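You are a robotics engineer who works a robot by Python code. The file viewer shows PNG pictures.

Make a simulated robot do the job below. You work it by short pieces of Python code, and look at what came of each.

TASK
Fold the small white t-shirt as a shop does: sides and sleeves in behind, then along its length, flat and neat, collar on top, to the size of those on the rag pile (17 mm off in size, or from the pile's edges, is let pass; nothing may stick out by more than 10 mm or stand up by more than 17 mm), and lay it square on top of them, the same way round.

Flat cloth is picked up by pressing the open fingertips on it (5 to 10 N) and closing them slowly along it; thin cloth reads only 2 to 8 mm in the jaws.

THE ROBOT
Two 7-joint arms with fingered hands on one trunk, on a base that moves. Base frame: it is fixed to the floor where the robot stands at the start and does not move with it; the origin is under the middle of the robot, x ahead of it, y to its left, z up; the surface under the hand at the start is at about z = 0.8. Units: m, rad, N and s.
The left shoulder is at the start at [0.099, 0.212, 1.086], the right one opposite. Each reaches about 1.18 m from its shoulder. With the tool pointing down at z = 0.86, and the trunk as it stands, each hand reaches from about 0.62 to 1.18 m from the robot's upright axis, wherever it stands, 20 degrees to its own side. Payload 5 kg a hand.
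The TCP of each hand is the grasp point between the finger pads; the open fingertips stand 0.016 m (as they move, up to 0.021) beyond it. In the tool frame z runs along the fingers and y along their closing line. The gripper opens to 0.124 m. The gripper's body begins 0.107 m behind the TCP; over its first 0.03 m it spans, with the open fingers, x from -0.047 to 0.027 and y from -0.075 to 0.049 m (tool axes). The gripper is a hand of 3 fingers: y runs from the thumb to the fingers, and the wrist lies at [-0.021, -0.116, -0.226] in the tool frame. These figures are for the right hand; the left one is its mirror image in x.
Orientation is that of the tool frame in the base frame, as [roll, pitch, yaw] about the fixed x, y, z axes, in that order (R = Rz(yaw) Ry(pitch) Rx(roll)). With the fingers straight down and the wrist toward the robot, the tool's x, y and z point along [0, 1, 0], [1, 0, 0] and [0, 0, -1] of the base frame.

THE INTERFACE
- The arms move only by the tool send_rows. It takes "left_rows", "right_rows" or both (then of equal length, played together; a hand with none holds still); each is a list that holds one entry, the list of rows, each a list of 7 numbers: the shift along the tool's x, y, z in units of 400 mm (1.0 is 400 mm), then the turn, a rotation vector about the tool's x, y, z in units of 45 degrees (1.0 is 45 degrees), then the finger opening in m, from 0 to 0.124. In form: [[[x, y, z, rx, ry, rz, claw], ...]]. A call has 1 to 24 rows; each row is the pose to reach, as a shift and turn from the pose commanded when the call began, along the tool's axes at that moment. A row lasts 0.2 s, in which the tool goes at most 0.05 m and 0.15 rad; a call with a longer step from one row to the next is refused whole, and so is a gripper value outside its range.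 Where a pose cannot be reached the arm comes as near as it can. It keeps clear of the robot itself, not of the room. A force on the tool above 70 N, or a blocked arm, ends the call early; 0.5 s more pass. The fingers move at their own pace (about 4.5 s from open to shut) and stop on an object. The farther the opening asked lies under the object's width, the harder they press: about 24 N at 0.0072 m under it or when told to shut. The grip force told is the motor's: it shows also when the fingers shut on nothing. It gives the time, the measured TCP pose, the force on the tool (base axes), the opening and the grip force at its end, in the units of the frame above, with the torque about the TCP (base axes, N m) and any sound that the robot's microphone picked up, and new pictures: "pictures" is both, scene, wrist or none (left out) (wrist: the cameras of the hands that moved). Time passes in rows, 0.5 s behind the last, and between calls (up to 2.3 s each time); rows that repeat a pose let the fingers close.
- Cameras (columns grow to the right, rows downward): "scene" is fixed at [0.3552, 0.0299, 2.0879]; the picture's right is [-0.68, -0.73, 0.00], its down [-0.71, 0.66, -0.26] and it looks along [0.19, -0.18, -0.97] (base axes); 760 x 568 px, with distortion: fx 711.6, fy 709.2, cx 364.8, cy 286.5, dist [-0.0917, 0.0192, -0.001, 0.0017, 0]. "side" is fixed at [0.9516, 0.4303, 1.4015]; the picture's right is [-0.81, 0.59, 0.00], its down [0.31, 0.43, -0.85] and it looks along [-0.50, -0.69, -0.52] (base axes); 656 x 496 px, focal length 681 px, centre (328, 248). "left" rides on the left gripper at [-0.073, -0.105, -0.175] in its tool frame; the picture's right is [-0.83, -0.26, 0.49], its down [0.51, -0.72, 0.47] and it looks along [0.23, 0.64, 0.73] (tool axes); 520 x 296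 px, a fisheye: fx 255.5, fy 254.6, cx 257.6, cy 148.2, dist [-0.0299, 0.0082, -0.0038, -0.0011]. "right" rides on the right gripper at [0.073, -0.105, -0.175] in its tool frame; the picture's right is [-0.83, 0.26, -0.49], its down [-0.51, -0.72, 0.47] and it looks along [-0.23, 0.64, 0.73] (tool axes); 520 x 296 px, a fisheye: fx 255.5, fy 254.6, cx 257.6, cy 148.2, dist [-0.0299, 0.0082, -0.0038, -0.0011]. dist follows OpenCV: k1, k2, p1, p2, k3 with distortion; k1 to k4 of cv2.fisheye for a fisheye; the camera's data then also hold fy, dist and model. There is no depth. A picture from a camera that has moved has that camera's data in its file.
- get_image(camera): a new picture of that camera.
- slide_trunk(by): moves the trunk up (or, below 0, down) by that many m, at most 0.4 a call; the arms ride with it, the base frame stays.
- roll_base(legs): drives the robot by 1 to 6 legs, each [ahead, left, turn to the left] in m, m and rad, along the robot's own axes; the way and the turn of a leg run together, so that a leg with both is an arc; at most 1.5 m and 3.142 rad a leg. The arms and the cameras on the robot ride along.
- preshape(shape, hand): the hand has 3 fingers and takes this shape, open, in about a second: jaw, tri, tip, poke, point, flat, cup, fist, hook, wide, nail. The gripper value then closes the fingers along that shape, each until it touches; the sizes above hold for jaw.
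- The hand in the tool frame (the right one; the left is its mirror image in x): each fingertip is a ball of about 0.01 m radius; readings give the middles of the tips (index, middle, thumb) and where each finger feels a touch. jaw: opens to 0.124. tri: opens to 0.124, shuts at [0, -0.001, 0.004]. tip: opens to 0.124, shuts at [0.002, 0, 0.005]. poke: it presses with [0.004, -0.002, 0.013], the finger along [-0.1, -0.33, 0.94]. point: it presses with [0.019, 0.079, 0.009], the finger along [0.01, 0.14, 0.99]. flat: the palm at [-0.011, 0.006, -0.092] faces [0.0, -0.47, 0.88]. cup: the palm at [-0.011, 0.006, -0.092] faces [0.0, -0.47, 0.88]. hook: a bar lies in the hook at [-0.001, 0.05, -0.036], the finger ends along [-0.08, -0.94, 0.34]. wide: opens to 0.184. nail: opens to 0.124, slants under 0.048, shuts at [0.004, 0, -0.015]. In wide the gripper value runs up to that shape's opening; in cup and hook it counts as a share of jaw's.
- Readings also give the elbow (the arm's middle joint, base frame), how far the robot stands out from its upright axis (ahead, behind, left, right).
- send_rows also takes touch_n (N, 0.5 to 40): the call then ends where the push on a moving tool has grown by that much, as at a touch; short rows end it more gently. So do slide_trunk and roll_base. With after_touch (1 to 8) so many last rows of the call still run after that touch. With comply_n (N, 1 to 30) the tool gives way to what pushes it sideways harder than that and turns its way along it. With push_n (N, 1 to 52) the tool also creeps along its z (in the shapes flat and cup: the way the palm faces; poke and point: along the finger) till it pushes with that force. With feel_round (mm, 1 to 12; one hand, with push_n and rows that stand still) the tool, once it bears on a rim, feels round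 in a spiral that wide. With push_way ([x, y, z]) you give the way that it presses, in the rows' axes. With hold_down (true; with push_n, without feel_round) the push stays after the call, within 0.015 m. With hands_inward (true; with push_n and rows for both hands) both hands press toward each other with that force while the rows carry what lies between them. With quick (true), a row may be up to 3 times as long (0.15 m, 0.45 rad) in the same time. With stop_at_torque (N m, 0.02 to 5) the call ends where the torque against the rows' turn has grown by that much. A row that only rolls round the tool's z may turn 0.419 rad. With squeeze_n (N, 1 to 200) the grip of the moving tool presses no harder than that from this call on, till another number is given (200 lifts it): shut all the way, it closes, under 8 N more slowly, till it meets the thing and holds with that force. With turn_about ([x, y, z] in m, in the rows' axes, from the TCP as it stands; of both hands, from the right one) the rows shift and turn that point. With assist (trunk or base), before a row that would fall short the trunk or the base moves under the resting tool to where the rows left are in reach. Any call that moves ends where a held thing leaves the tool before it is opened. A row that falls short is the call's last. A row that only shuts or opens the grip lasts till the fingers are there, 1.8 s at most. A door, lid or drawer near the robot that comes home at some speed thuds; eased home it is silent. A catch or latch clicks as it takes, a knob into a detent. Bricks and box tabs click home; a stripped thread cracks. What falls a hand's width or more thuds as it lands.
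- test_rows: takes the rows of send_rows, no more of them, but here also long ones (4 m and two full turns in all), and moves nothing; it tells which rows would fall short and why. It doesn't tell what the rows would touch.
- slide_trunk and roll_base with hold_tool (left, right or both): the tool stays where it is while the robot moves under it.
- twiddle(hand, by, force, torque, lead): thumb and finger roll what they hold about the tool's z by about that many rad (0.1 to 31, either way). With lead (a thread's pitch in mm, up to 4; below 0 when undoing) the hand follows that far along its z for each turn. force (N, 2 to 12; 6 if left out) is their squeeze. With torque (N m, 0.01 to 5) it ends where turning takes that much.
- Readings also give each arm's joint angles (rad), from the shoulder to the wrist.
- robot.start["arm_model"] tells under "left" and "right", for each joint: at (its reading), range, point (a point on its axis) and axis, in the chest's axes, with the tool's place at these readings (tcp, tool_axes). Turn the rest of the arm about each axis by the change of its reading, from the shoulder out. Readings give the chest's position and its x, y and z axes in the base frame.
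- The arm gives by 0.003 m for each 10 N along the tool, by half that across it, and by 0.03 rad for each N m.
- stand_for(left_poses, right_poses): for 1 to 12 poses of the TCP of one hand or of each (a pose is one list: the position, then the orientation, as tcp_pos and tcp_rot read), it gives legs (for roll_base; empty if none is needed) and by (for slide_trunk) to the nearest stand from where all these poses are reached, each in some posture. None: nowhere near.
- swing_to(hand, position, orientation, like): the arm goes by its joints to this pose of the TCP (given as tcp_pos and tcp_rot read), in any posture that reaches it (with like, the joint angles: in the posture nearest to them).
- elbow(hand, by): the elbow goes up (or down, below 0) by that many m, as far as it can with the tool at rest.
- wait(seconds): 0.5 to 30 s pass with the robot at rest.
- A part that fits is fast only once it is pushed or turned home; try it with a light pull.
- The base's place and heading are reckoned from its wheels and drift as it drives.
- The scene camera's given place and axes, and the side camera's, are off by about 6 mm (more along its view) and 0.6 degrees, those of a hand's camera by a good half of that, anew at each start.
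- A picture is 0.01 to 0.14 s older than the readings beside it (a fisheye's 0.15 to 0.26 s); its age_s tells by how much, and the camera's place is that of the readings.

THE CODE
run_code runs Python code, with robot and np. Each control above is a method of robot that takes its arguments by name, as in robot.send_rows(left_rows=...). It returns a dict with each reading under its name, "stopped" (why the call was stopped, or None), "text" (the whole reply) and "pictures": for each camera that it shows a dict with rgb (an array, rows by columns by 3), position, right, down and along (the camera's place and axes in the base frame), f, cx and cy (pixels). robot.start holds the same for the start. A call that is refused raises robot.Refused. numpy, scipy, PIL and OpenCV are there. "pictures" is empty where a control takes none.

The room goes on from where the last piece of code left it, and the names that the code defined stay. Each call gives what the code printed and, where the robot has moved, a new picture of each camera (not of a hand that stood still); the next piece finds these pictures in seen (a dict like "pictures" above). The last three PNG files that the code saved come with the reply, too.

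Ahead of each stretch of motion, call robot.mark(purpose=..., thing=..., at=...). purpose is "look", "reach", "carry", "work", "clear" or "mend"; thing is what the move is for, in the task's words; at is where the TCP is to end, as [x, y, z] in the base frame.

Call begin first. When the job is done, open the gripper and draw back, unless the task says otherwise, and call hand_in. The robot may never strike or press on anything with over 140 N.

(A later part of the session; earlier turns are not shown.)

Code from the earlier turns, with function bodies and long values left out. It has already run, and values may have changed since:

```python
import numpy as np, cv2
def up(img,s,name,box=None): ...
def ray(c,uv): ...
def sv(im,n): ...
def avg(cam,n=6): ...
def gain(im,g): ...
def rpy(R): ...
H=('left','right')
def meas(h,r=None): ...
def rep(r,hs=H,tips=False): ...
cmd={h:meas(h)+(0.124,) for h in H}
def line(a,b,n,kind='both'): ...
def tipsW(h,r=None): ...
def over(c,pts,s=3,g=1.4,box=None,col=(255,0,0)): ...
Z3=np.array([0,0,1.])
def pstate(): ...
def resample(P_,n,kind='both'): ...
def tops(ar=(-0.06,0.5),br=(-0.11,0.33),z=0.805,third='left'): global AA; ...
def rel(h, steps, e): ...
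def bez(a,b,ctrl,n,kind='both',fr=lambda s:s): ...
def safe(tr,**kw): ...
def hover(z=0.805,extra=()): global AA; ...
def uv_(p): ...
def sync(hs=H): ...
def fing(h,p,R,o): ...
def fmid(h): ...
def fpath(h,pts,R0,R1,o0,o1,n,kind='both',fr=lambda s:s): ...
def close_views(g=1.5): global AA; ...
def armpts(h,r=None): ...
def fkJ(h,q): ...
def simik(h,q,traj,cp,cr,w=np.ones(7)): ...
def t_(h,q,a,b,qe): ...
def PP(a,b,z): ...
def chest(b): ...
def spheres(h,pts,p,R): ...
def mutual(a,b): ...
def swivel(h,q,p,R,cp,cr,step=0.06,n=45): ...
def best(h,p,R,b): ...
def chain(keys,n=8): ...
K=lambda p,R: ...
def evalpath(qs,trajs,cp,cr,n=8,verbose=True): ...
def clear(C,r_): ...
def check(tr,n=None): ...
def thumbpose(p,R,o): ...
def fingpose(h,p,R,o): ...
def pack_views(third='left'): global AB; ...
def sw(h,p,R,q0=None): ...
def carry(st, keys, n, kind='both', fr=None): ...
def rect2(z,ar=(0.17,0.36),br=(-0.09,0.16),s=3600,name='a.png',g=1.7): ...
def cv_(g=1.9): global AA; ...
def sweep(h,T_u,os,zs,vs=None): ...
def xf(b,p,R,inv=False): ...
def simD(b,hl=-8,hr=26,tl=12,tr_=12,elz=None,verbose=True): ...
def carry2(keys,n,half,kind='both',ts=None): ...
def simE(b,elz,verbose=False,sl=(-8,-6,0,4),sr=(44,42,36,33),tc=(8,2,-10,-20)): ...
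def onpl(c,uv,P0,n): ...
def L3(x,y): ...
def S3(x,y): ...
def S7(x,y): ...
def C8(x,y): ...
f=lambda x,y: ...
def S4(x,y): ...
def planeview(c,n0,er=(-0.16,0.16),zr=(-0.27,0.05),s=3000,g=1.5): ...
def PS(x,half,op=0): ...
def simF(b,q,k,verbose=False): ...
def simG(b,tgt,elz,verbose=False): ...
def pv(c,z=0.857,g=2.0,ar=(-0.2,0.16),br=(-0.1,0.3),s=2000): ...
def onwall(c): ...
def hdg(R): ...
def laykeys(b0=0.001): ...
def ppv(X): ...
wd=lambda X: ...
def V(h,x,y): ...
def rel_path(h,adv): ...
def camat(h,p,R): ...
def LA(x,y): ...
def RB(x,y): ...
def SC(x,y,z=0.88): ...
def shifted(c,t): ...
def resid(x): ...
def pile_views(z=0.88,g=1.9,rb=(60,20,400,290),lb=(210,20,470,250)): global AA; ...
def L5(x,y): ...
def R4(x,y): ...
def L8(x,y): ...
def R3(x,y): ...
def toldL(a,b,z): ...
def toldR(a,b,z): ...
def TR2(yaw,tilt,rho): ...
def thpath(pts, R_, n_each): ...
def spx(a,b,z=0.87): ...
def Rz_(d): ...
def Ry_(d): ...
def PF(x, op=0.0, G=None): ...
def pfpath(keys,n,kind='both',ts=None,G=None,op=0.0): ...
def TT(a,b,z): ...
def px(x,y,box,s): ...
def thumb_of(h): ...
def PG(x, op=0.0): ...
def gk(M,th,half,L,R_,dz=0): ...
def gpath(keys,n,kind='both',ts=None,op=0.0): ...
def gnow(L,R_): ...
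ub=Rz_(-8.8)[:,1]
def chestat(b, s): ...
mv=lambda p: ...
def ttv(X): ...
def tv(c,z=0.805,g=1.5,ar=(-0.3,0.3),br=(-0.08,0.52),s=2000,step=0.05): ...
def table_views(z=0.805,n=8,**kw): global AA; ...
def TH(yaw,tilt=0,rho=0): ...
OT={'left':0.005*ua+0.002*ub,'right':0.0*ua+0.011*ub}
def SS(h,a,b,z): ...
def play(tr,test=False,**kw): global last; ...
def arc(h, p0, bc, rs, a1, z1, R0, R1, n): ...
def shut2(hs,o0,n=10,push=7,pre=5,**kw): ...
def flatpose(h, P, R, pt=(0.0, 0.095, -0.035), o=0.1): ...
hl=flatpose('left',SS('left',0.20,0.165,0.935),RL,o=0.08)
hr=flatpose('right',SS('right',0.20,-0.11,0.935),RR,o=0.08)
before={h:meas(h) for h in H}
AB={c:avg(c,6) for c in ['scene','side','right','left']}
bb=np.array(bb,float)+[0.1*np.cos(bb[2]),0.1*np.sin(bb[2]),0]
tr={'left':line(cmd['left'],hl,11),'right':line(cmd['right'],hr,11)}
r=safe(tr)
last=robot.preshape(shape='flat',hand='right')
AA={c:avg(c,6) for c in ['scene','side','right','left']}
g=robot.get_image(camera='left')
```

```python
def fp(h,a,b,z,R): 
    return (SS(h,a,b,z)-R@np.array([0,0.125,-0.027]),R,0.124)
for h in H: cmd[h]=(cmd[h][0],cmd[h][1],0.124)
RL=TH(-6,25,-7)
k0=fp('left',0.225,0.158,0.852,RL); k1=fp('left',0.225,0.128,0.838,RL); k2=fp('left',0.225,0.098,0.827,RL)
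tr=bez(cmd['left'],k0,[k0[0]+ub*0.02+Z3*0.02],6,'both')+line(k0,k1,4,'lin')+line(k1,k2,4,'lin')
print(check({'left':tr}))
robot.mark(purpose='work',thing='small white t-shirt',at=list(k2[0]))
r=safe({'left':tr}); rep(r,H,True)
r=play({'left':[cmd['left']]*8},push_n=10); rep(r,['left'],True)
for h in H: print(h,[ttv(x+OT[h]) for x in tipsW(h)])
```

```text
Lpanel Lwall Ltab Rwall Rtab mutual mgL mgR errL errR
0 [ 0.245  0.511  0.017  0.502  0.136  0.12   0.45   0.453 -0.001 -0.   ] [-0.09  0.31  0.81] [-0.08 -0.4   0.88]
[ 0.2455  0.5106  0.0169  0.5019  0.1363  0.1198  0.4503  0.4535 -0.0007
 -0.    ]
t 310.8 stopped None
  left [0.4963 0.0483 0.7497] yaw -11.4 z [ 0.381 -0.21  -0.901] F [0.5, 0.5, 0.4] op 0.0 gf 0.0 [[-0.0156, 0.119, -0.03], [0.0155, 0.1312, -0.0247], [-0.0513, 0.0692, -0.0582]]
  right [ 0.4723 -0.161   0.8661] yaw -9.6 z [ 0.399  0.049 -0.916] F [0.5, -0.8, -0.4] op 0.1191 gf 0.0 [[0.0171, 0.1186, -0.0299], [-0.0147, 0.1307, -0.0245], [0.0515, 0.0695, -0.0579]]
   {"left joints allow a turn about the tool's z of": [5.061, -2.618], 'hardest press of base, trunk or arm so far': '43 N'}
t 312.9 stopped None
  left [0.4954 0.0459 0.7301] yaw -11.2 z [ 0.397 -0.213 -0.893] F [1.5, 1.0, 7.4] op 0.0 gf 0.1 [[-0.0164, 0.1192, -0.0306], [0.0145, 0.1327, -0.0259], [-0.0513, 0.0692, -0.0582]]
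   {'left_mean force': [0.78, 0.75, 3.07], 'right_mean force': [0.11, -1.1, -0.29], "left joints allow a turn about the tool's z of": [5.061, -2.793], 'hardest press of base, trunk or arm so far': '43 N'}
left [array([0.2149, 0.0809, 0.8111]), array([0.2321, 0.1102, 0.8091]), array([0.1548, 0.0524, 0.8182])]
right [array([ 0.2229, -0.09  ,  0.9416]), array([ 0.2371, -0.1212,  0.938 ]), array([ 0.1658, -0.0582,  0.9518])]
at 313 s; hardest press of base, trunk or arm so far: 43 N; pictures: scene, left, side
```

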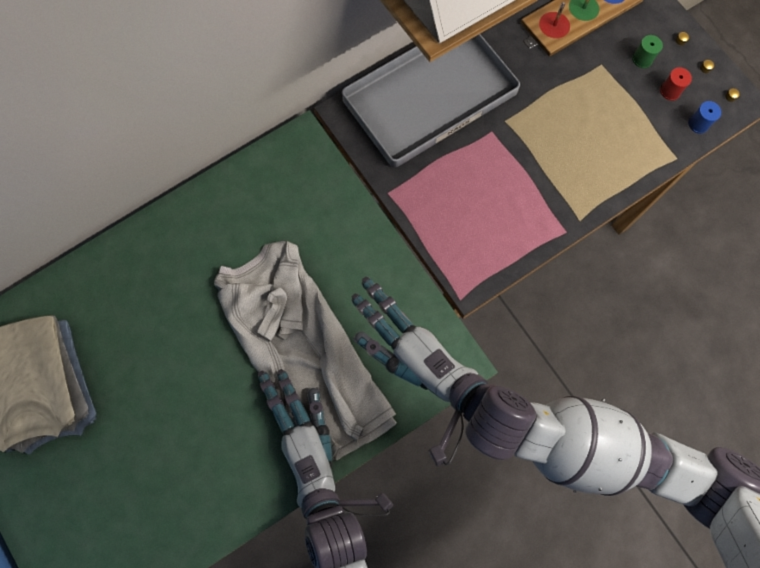

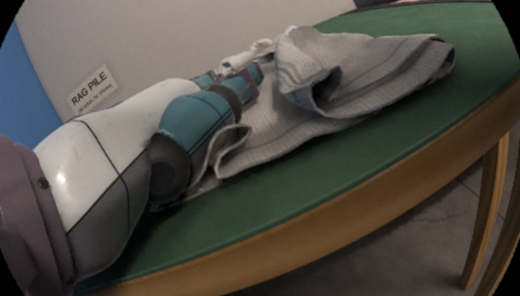

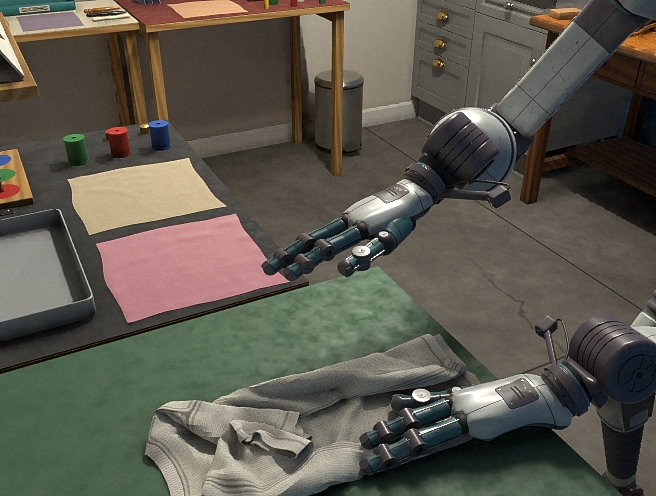

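```python
AA={c:avg(c,6) for c in ['scene','side','right','left']}
sv(over(AA['left'],[TT(0.04,b,z)-OT['left'] for b in (0.06,0.04,0.02,0,-0.02,-0.04) for z in (0.801,0.821,0.841)],s=4,g=1.5,box=(140,0,480,230)),'a.png')
sv(tv(AA['scene'],0.81,ar=(-0.22,0.22),br=(-0.05,0.5),s=2000),'b.png')
sv(over(AA['right'],[],s=4,g=1.7,box=(0,50,340,296)),'c.png')
```

```text
at 313 s; hardest press of base, trunk or arm so far: 43 N; pictures: a.png, b.png, c.png
```

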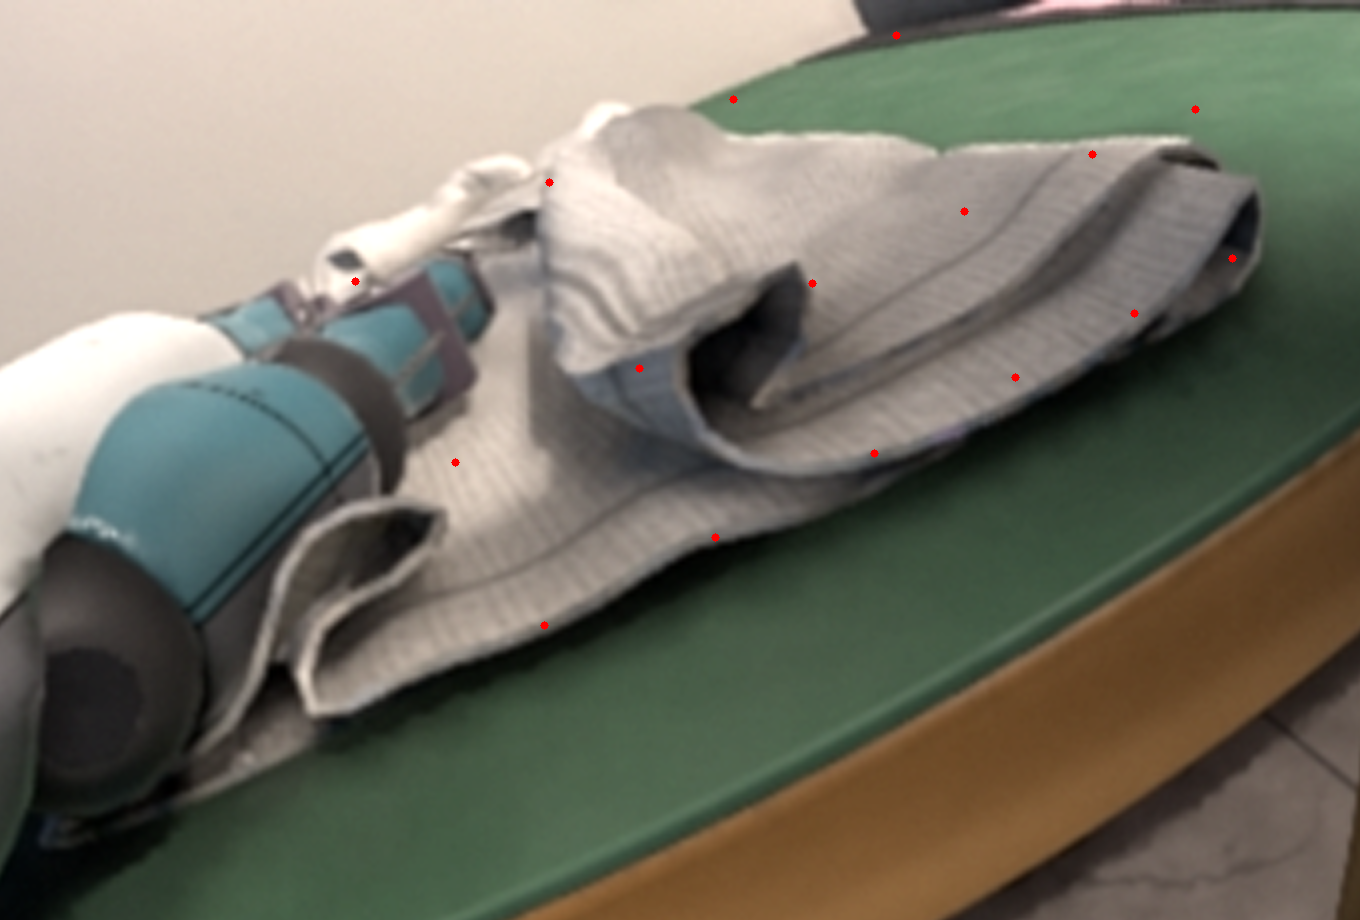

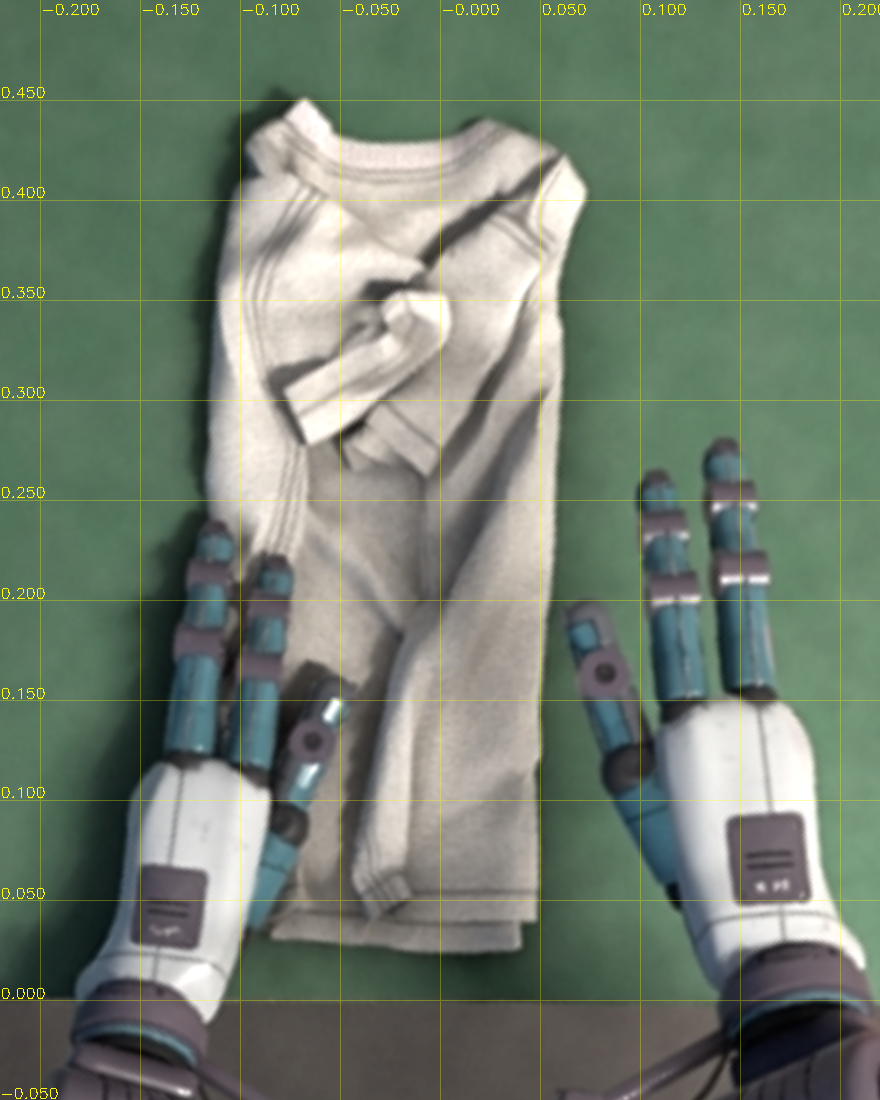

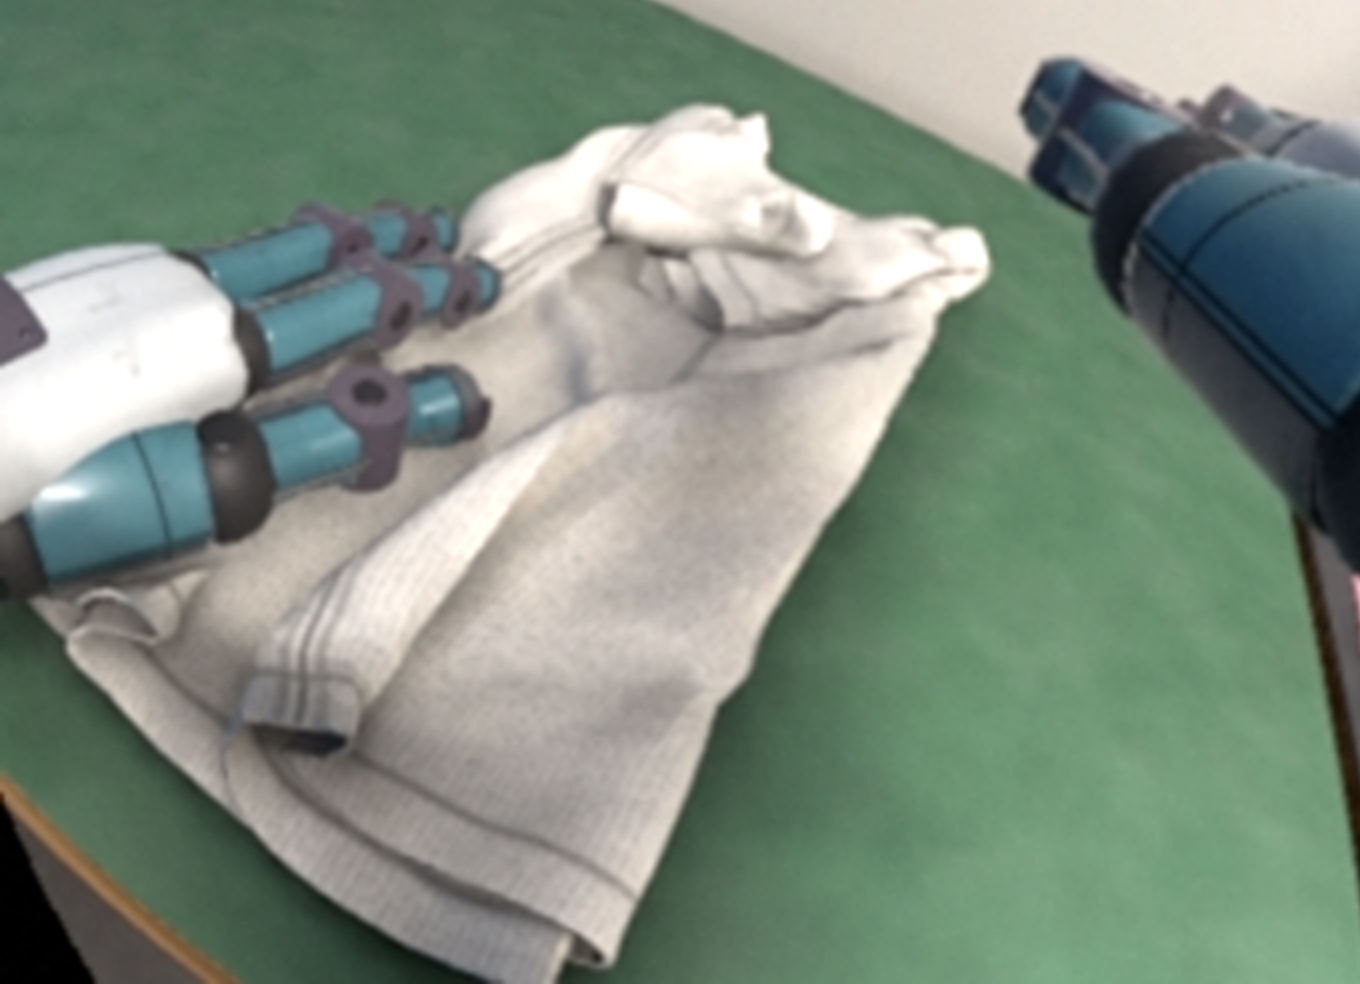

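```python
RR=TH(-2,20,7); RL2=TH(-30,18,-6)
k0=fp('right',0.135,-0.03,0.828,RR); k1=fp('right',0.135,0.036,0.823,RR)
hl2=fp('left',0.33,0.15,0.91,RL2)
trR=bez(cmd['right'],k0,[k0[0]-ub*0.02+Z3*0.05],10)+line(k0,k1,7,'lin')
trL=bez(cmd['left'],hl2,[cmd['left'][0]+Z3*0.09],12); trL+=[trL[-1]]*5
tr={'left':trL,'right':trR}
print(check(tr,6))
robot.mark(purpose='work',thing='small white t-shirt',at=list(k1[0]))
r=safe(tr); rep(r,H,True)
AA={c:avg(c,6) for c in ['scene','side','right','left']}
sv(tv(AA['scene'],0.81,ar=(-0.22,0.22),br=(-0.05,0.5),s=2000),'a.png')
sv(over(AA['left'],[],s=4,g=1.5,box=(180,30,520,296)),'b.png')
sv(over(AA['right'],[],s=4,g=1.7,box=(0,0,340,246)),'c.png')
```

```text
Lpanel Lwall Ltab Rwall Rtab mutual mgL mgR errL errR
0 [ 0.172  0.483  0.006  0.514  0.077  0.073  0.596  0.395 -0.002 -0.001] [0.02 0.43 0.86] [-0.14 -0.34  0.84]
1 [ 0.1    0.399  0.088  0.593  0.047  0.114  0.641  0.413 -0.002 -0.   ] [0.12 0.49 0.95] [-0.15 -0.3   0.83]
2 [ 0.1    0.399  0.114  0.6    0.045  0.19   0.875  0.483 -0.    -0.   ] [0.12 0.49 0.95] [-0.14 -0.26  0.82]
[ 0.0995  0.399   0.0064  0.5141  0.0445  0.0726  0.5955  0.3951 -0.0019
 -0.001 ]
t 317.0 stopped None
  left [0.6178 0.1308 0.8422] yaw -36.8 z [ 0.178 -0.272 -0.946] F [0.4, 0.3, 0.5] op 0.0 gf 0.0 [[-0.0173, 0.1187, -0.0296], [0.0144, 0.1308, -0.0246], [-0.0513, 0.0692, -0.0582]]
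  right [0.3984 0.0028 0.7559] yaw -13.5 z [ 0.359  0.047 -0.932] F [0.1, -0.7, -0.4] op 0.1191 gf 0.1 [[0.0171, 0.1186, -0.0299], [-0.0147, 0.1307, -0.0245], [0.0515, 0.0695, -0.0579]]
   {"left joints allow a turn about the tool's z of": [2.967, -2.269], "right joints allow a turn about the tool's z of": [1.92, -5.411], 'hardest press of base, trunk or arm so far': '43 N'}
at 317 s; hardest press of base, trunk or arm so far: 43 N; pictures: scene, right, left, side, a.png, b.png, c.png
```

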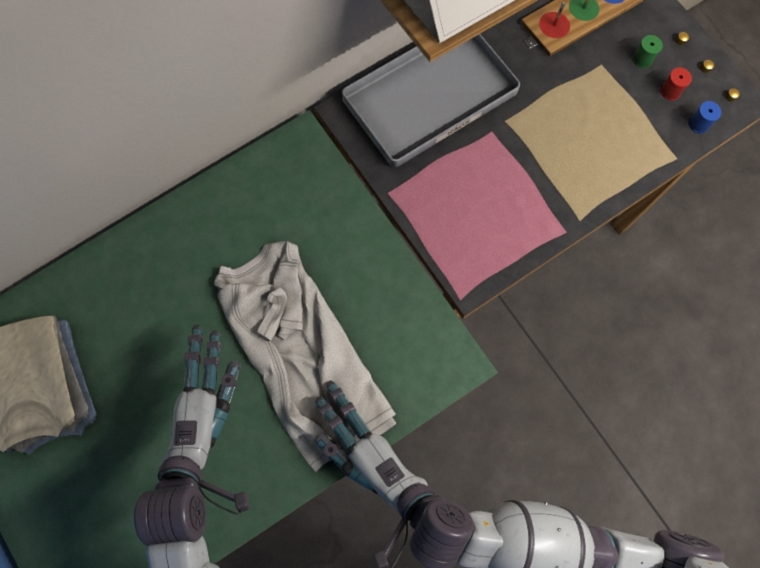

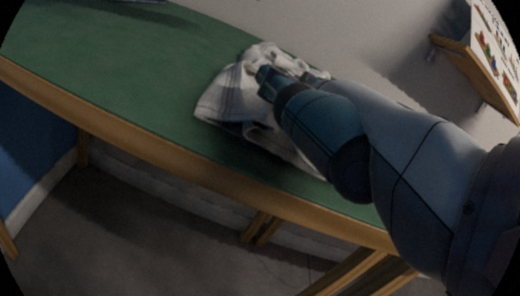

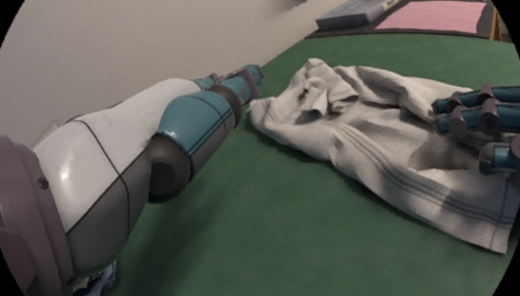

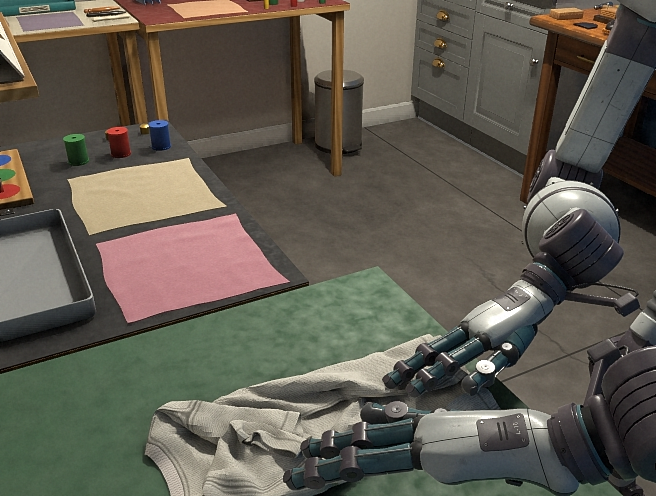

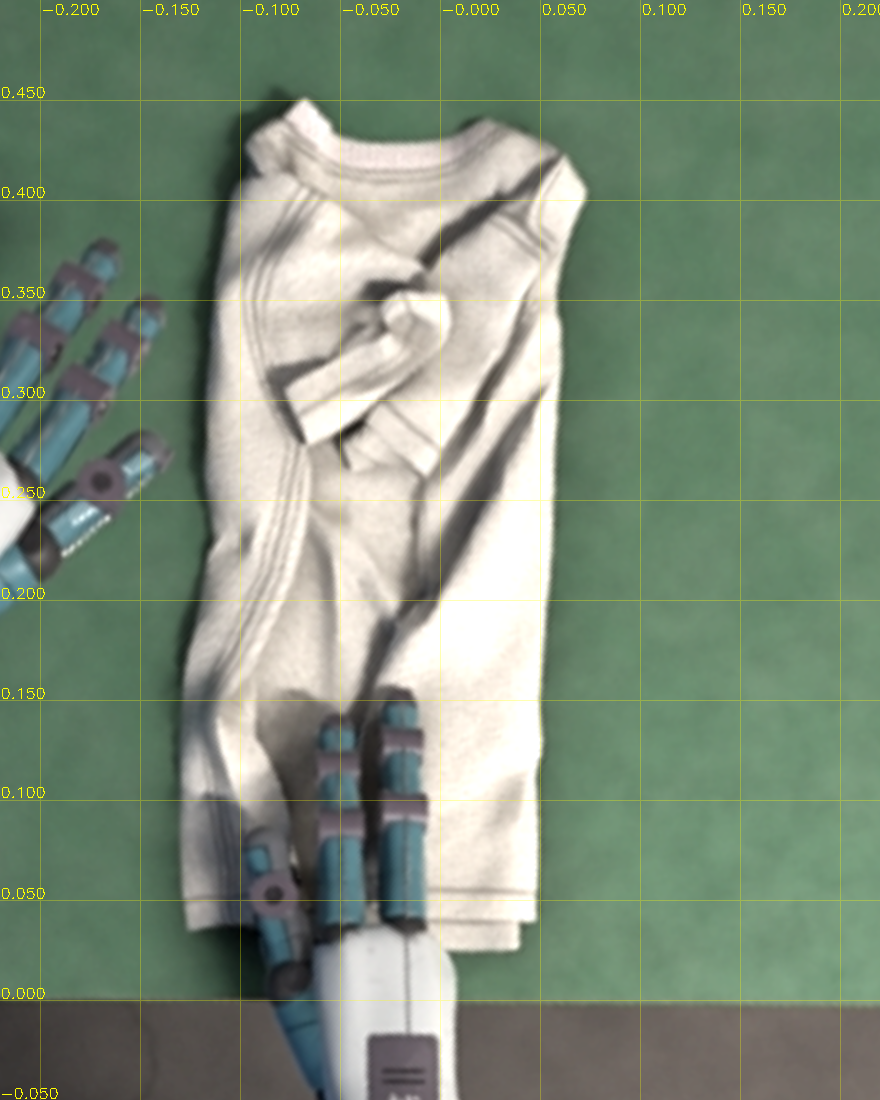

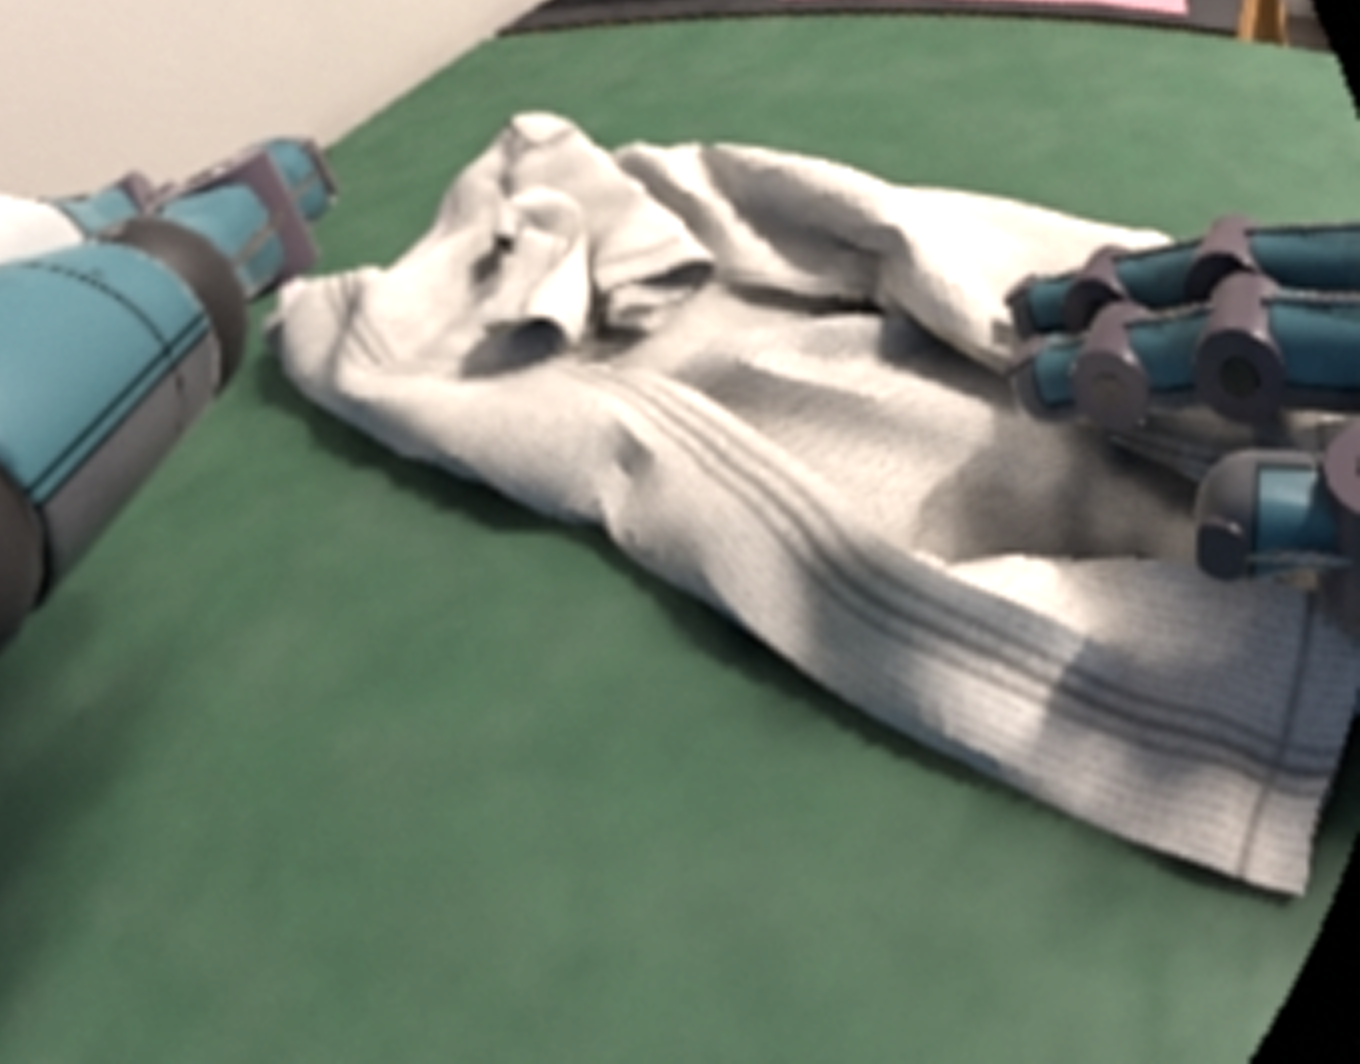

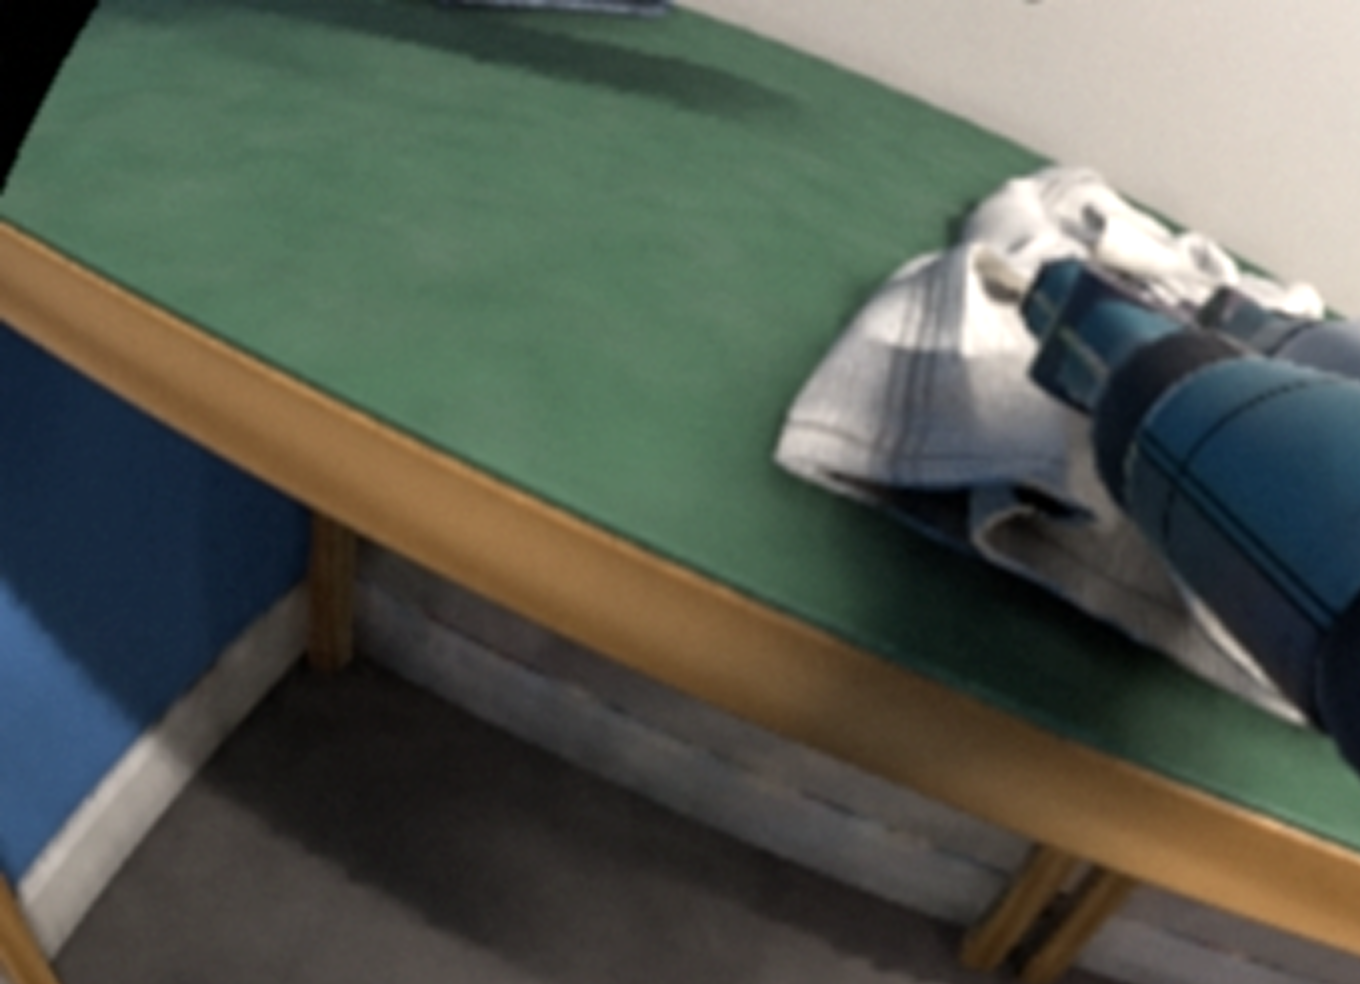

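```python
cL=dict(AA['left']); cL['position']=cL['position']+OT['left']
def hgt(c,uv,a,b):
    d=ray(c,uv); P0=TT(a,b,0); v=(P0-c['position'])[:2]; t=v@d[:2]/(d[:2]@d[:2]); X=c['position']+t*d; return ttv(X)
bx=(180,30)
for nm,xy,ab in [('Rshoulder',(540,115),(0.405,-0.06)),('cuffcurl',(545,190),(0.345,0.008)),('ridge1',(720,145),(0.31,-0.048)),('ridge2',(880,185),(0.22,-0.03)),('cuff near',(530,322),(0.295,0.072)),('Lshoulder',(320,272),(0.40,0.08)),('Rcuff',(700,262),(0.27,0.008)),('Lflap',(910,550),(0.15,0.105))]:
    print(nm,hgt(cL,px(*xy,bx,4),*ab))
cL0=cL
robot.mark(purpose='work',thing='small white t-shirt',at=list(cmd['right'][0]))
r=play({'right':[cmd['right']]*7},push_n=9); rep(r,['right'],True); print([ttv(x+OT['right']) for x in tipsW('right')])
```

```text
Rshoulder [ 0.4016 -0.0639  0.8307]
cuffcurl [0.34   0.0019 0.8334]
ridge1 [ 0.3    -0.0562  0.8222]
ridge2 [ 0.2181 -0.0311  0.8261]
cuff near [0.2917 0.0673 0.8278]
Lshoulder [0.3966 0.0726 0.8383]
Rcuff [0.2704 0.0084 0.8141]
Lflap [0.1456 0.1022 0.824 ]
t 318.9 stopped None
  right [0.3964 0.0049 0.7369] yaw -13.6 z [ 0.371  0.043 -0.928] F [1.9, -1.6, 4.1] op 0.1191 gf 0.1 [[0.0171, 0.1186, -0.0299], [-0.0148, 0.1335, -0.0262], [0.0515, 0.0695, -0.0579]]
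   {'left_mean force': [0.2, 0.32, 0.43], 'right_mean force': [0.86, -1.07, 1.61], "right joints allow a turn about the tool's z of": [2.094, -5.411], 'hardest press of base, trunk or arm so far': '43 N'}
[array([0.1262, 0.0551, 0.8086]), array([0.1402, 0.0226, 0.8066]), array([0.0716, 0.0902, 0.8214])]
at 319 s; hardest press of base, trunk or arm so far: 43 N; pictures: scene, right, side
```

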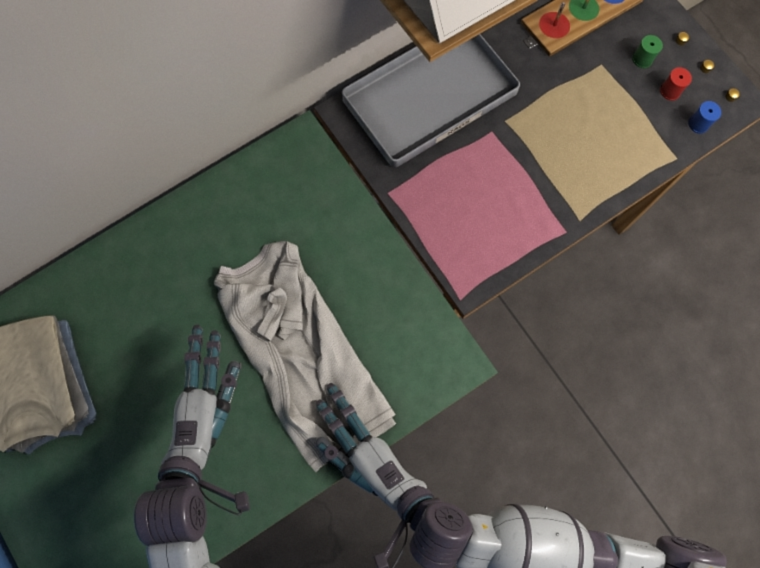

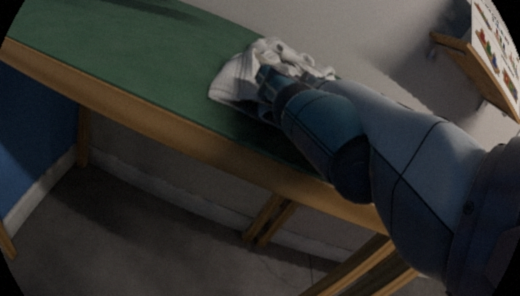

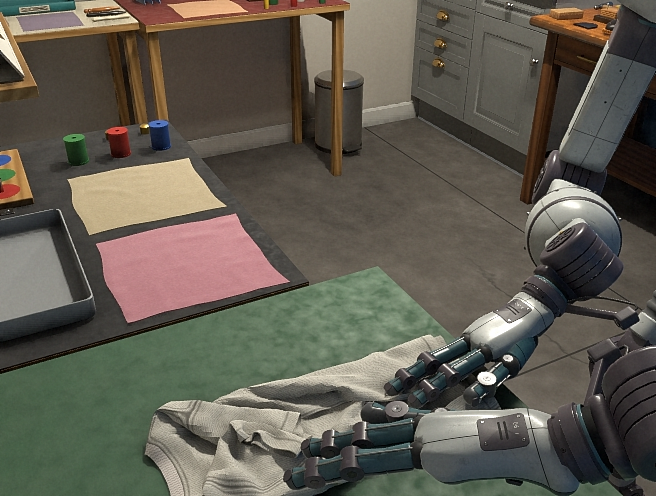

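```python
RL=TH(-3,25.5,-4); RR=TH(-2,25,4)
k0=fp('left',0.195,0.156,0.842,RL); k1=fp('left',0.195,0.125,0.829,RL); k2=fp('left',0.195,0.093,0.816,RL)
hr2=fp('right',0.22,-0.13,0.90,RR)
trR=bez(cmd['right'],hr2,[cmd['right'][0]+Z3*0.08],10); trR+=[trR[-1]]*7
trL=bez(cmd['left'],k0,[k0[0]+ub*0.03+Z3*0.05],10)+line(k0,k1,3,'lin')+line(k1,k2,4,'lin')
tr={'left':trL,'right':trR}
print(check(tr,6))
robot.mark(purpose='work',thing='small white t-shirt',at=list(k2[0]))
r=safe(tr); rep(r,['left'])
r=play({'left':[cmd['left']]*8},push_n=24); rep(r,['left'],True); print([ttv(x+OT['left']) for x in tipsW('left')], r['left_torque'])
AA={c:avg(c,6) for c in ['scene','side','right','left']}
sv(over(AA['right'],[],s=4,g=1.7,box=(0,50,340,296)),'c.png')
```

```text
Lpanel Lwall Ltab Rwall Rtab mutual mgL mgR errL errR
0 [ 0.095  0.416  0.07   0.568  0.039  0.067  0.519  0.447 -0.    -0.001] [-0.03  0.46  0.86] [-0.12 -0.31  0.83]
1 [ 0.172  0.533  0.022  0.511  0.084  0.076  0.495  0.446 -0.002 -0.002] [-0.1   0.36  0.82] [-0.12 -0.38  0.87]
2 [ 0.266  0.543  0.005  0.511  0.091  0.086  0.538  0.489 -0.    -0.   ] [-0.11  0.33  0.81] [-0.12 -0.38  0.87]
[ 0.0952  0.4164  0.005   0.5114  0.0385  0.0671  0.4952  0.4458 -0.0019
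 -0.0018]
t 322.9 stopped None
  left [0.4654 0.0456 0.7345] yaw -9.9 z [ 0.408 -0.15  -0.901] F [0.5, 0.8, 0.9] op 0.0 gf 0.1 
   {"left joints allow a turn about the tool's z of": [5.236, -1.396], "right joints allow a turn about the tool's z of": [2.269, -5.061], 'hardest press of base, trunk or arm so far': '43 N'}
t 325.0 stopped None
  left [0.4655 0.0438 0.7292] yaw -9.5 z [ 0.424 -0.159 -0.892] F [2.7, -0.8, 23.3] op 0.1191 gf 0.1 [[-0.0158, 0.1185, -0.0305], [0.0145, 0.1313, -0.0243], [-0.053, 0.0693, -0.0582]]
   {'left_mean force': [2.69, 0.99, 18.17], 'right_mean force': [0.16, -0.87, -0.37], "left joints allow a turn about the tool's z of": [5.236, -1.571], 'hardest press of base, trunk or arm so far': '43 N'}
[array([0.1848, 0.0761, 0.8105]), array([0.2005, 0.1055, 0.8083]), array([0.1266, 0.0422, 0.8161])] [-0.22, -0.13, 0.12]
at 325 s; hardest press of base, trunk or arm so far: 43 N; pictures: scene, right, left, side, c.png
```

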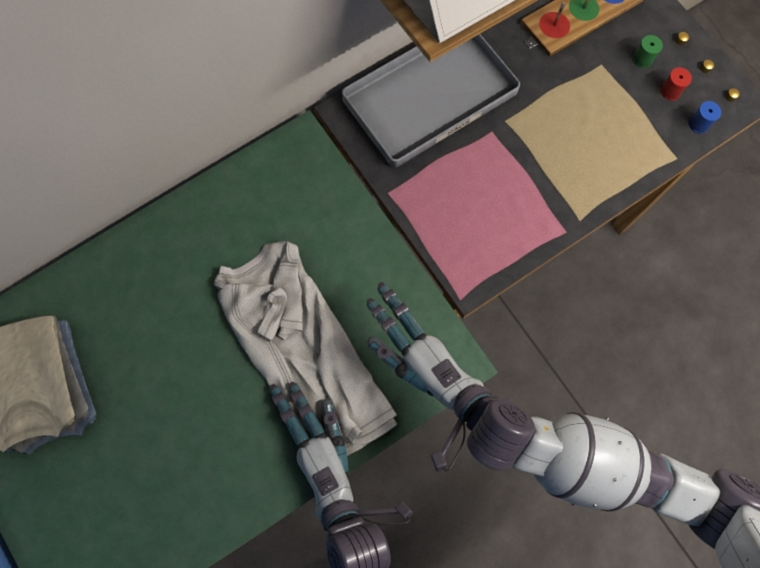

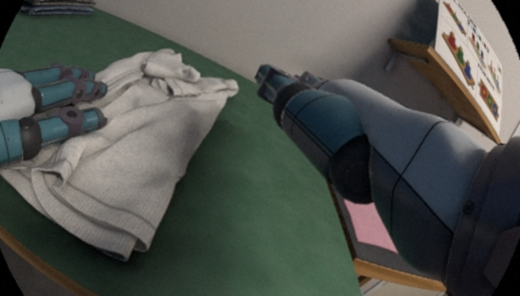

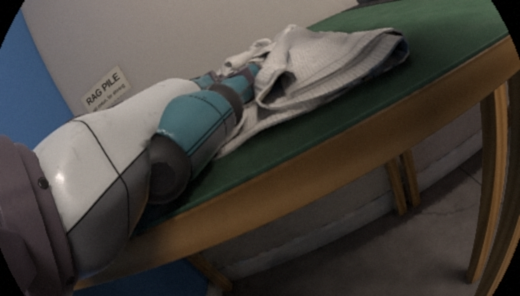

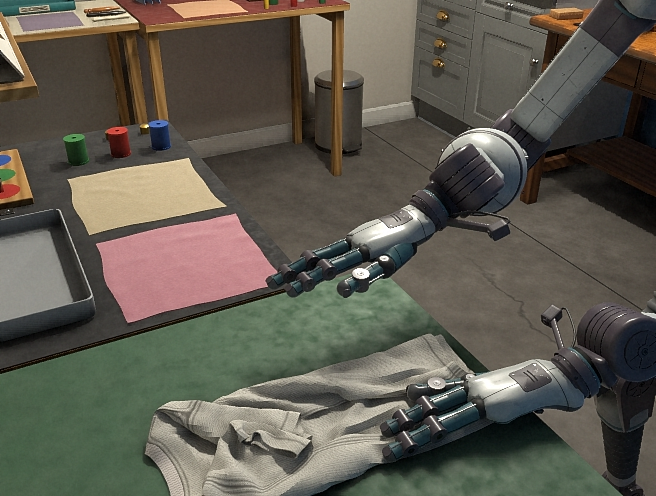

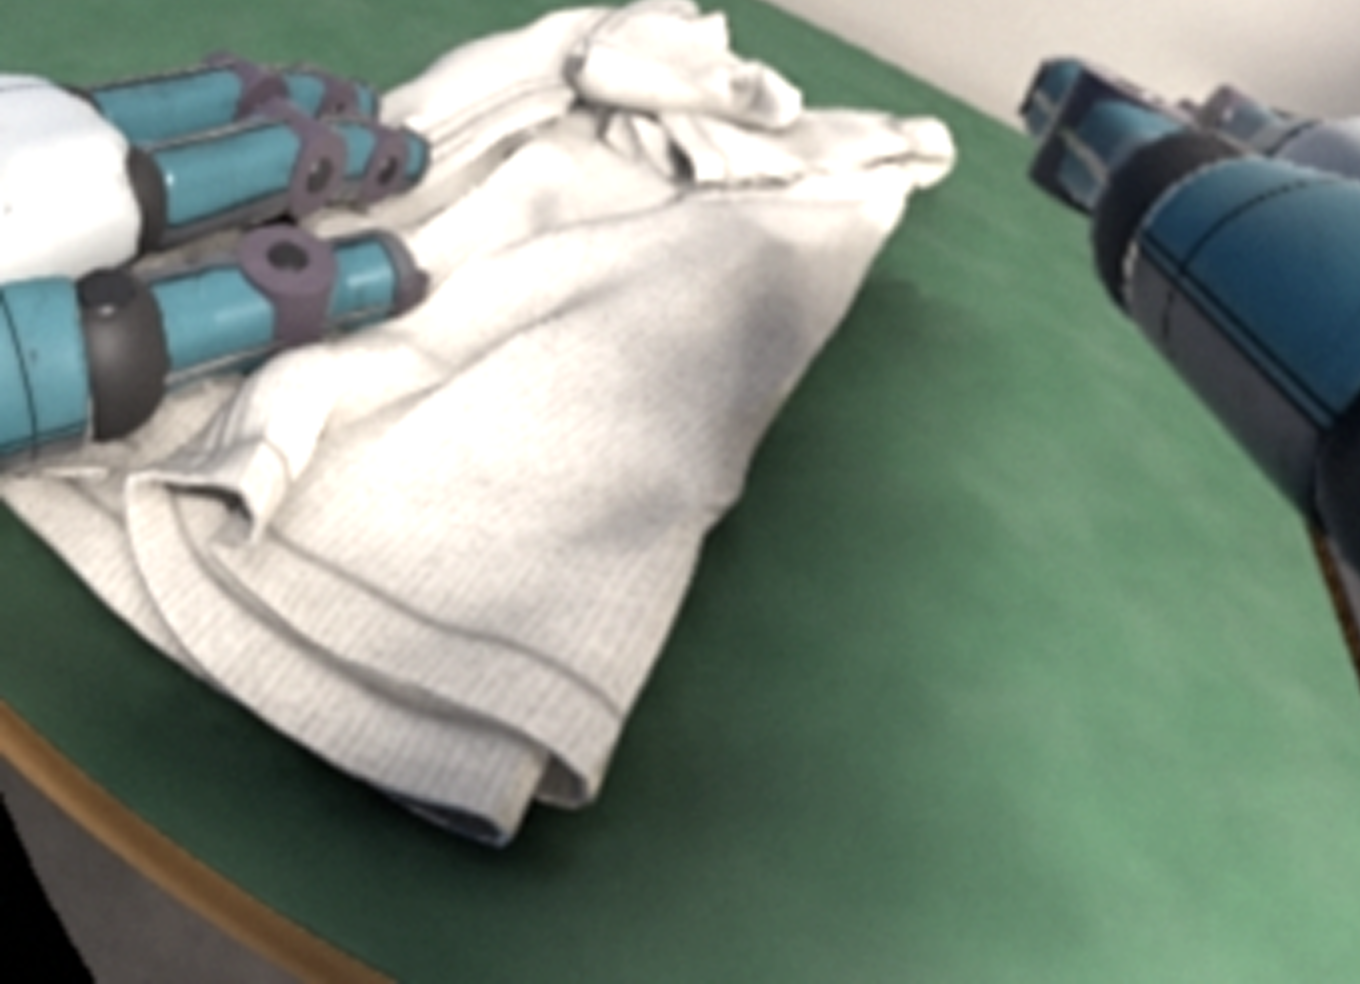

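```python
hl3=fp('left',0.36,0.165,0.885,TH(-8,24,-6))
tr={'left':bez(cmd['left'],hl3,[cmd['left'][0]+Z3*0.09],9)}
print(check(tr))
robot.mark(purpose='reach',thing='small white t-shirt',at=list(hl3[0]))
r=safe(tr); rep(r,['left'])
AA={c:avg(c,6) for c in ['scene','side','right','left']}
sv(tv(AA['scene'],0.81,ar=(-0.22,0.22),br=(-0.05,0.5),s=2000),'a.png')
sv(over(AA['right'],[],s=4,g=1.5,box=(0,30,340,296)),'b.png')
sv(over(AA['left'],[],s=4,g=1.5,box=(180,30,520,296)),'c.png')
```

```text
Lpanel Lwall Ltab Rwall Rtab mutual mgL mgR errL errR
0 [ 0.201  0.379  0.009  0.511  0.091  0.071  0.534  0.491 -0.002 -0.   ] [0.08 0.39 0.87] [-0.12 -0.38  0.87]
[ 0.2013  0.3792  0.0089  0.5114  0.0906  0.0713  0.5342  0.4908 -0.0016
 -0.    ]
t 327.9 stopped None
  left [0.6381 0.1001 0.7984] yaw -14.0 z [ 0.361 -0.211 -0.908] F [0.2, 0.5, 0.3] op 0.1191 gf 0.1 
   {"left joints allow a turn about the tool's z of": [3.665, -3.665], 'hardest press of base, trunk or arm so far': '43 N'}
at 328 s; hardest press of base, trunk or arm so far: 43 N; pictures: scene, left, side, a.png, b.png, c.png
```

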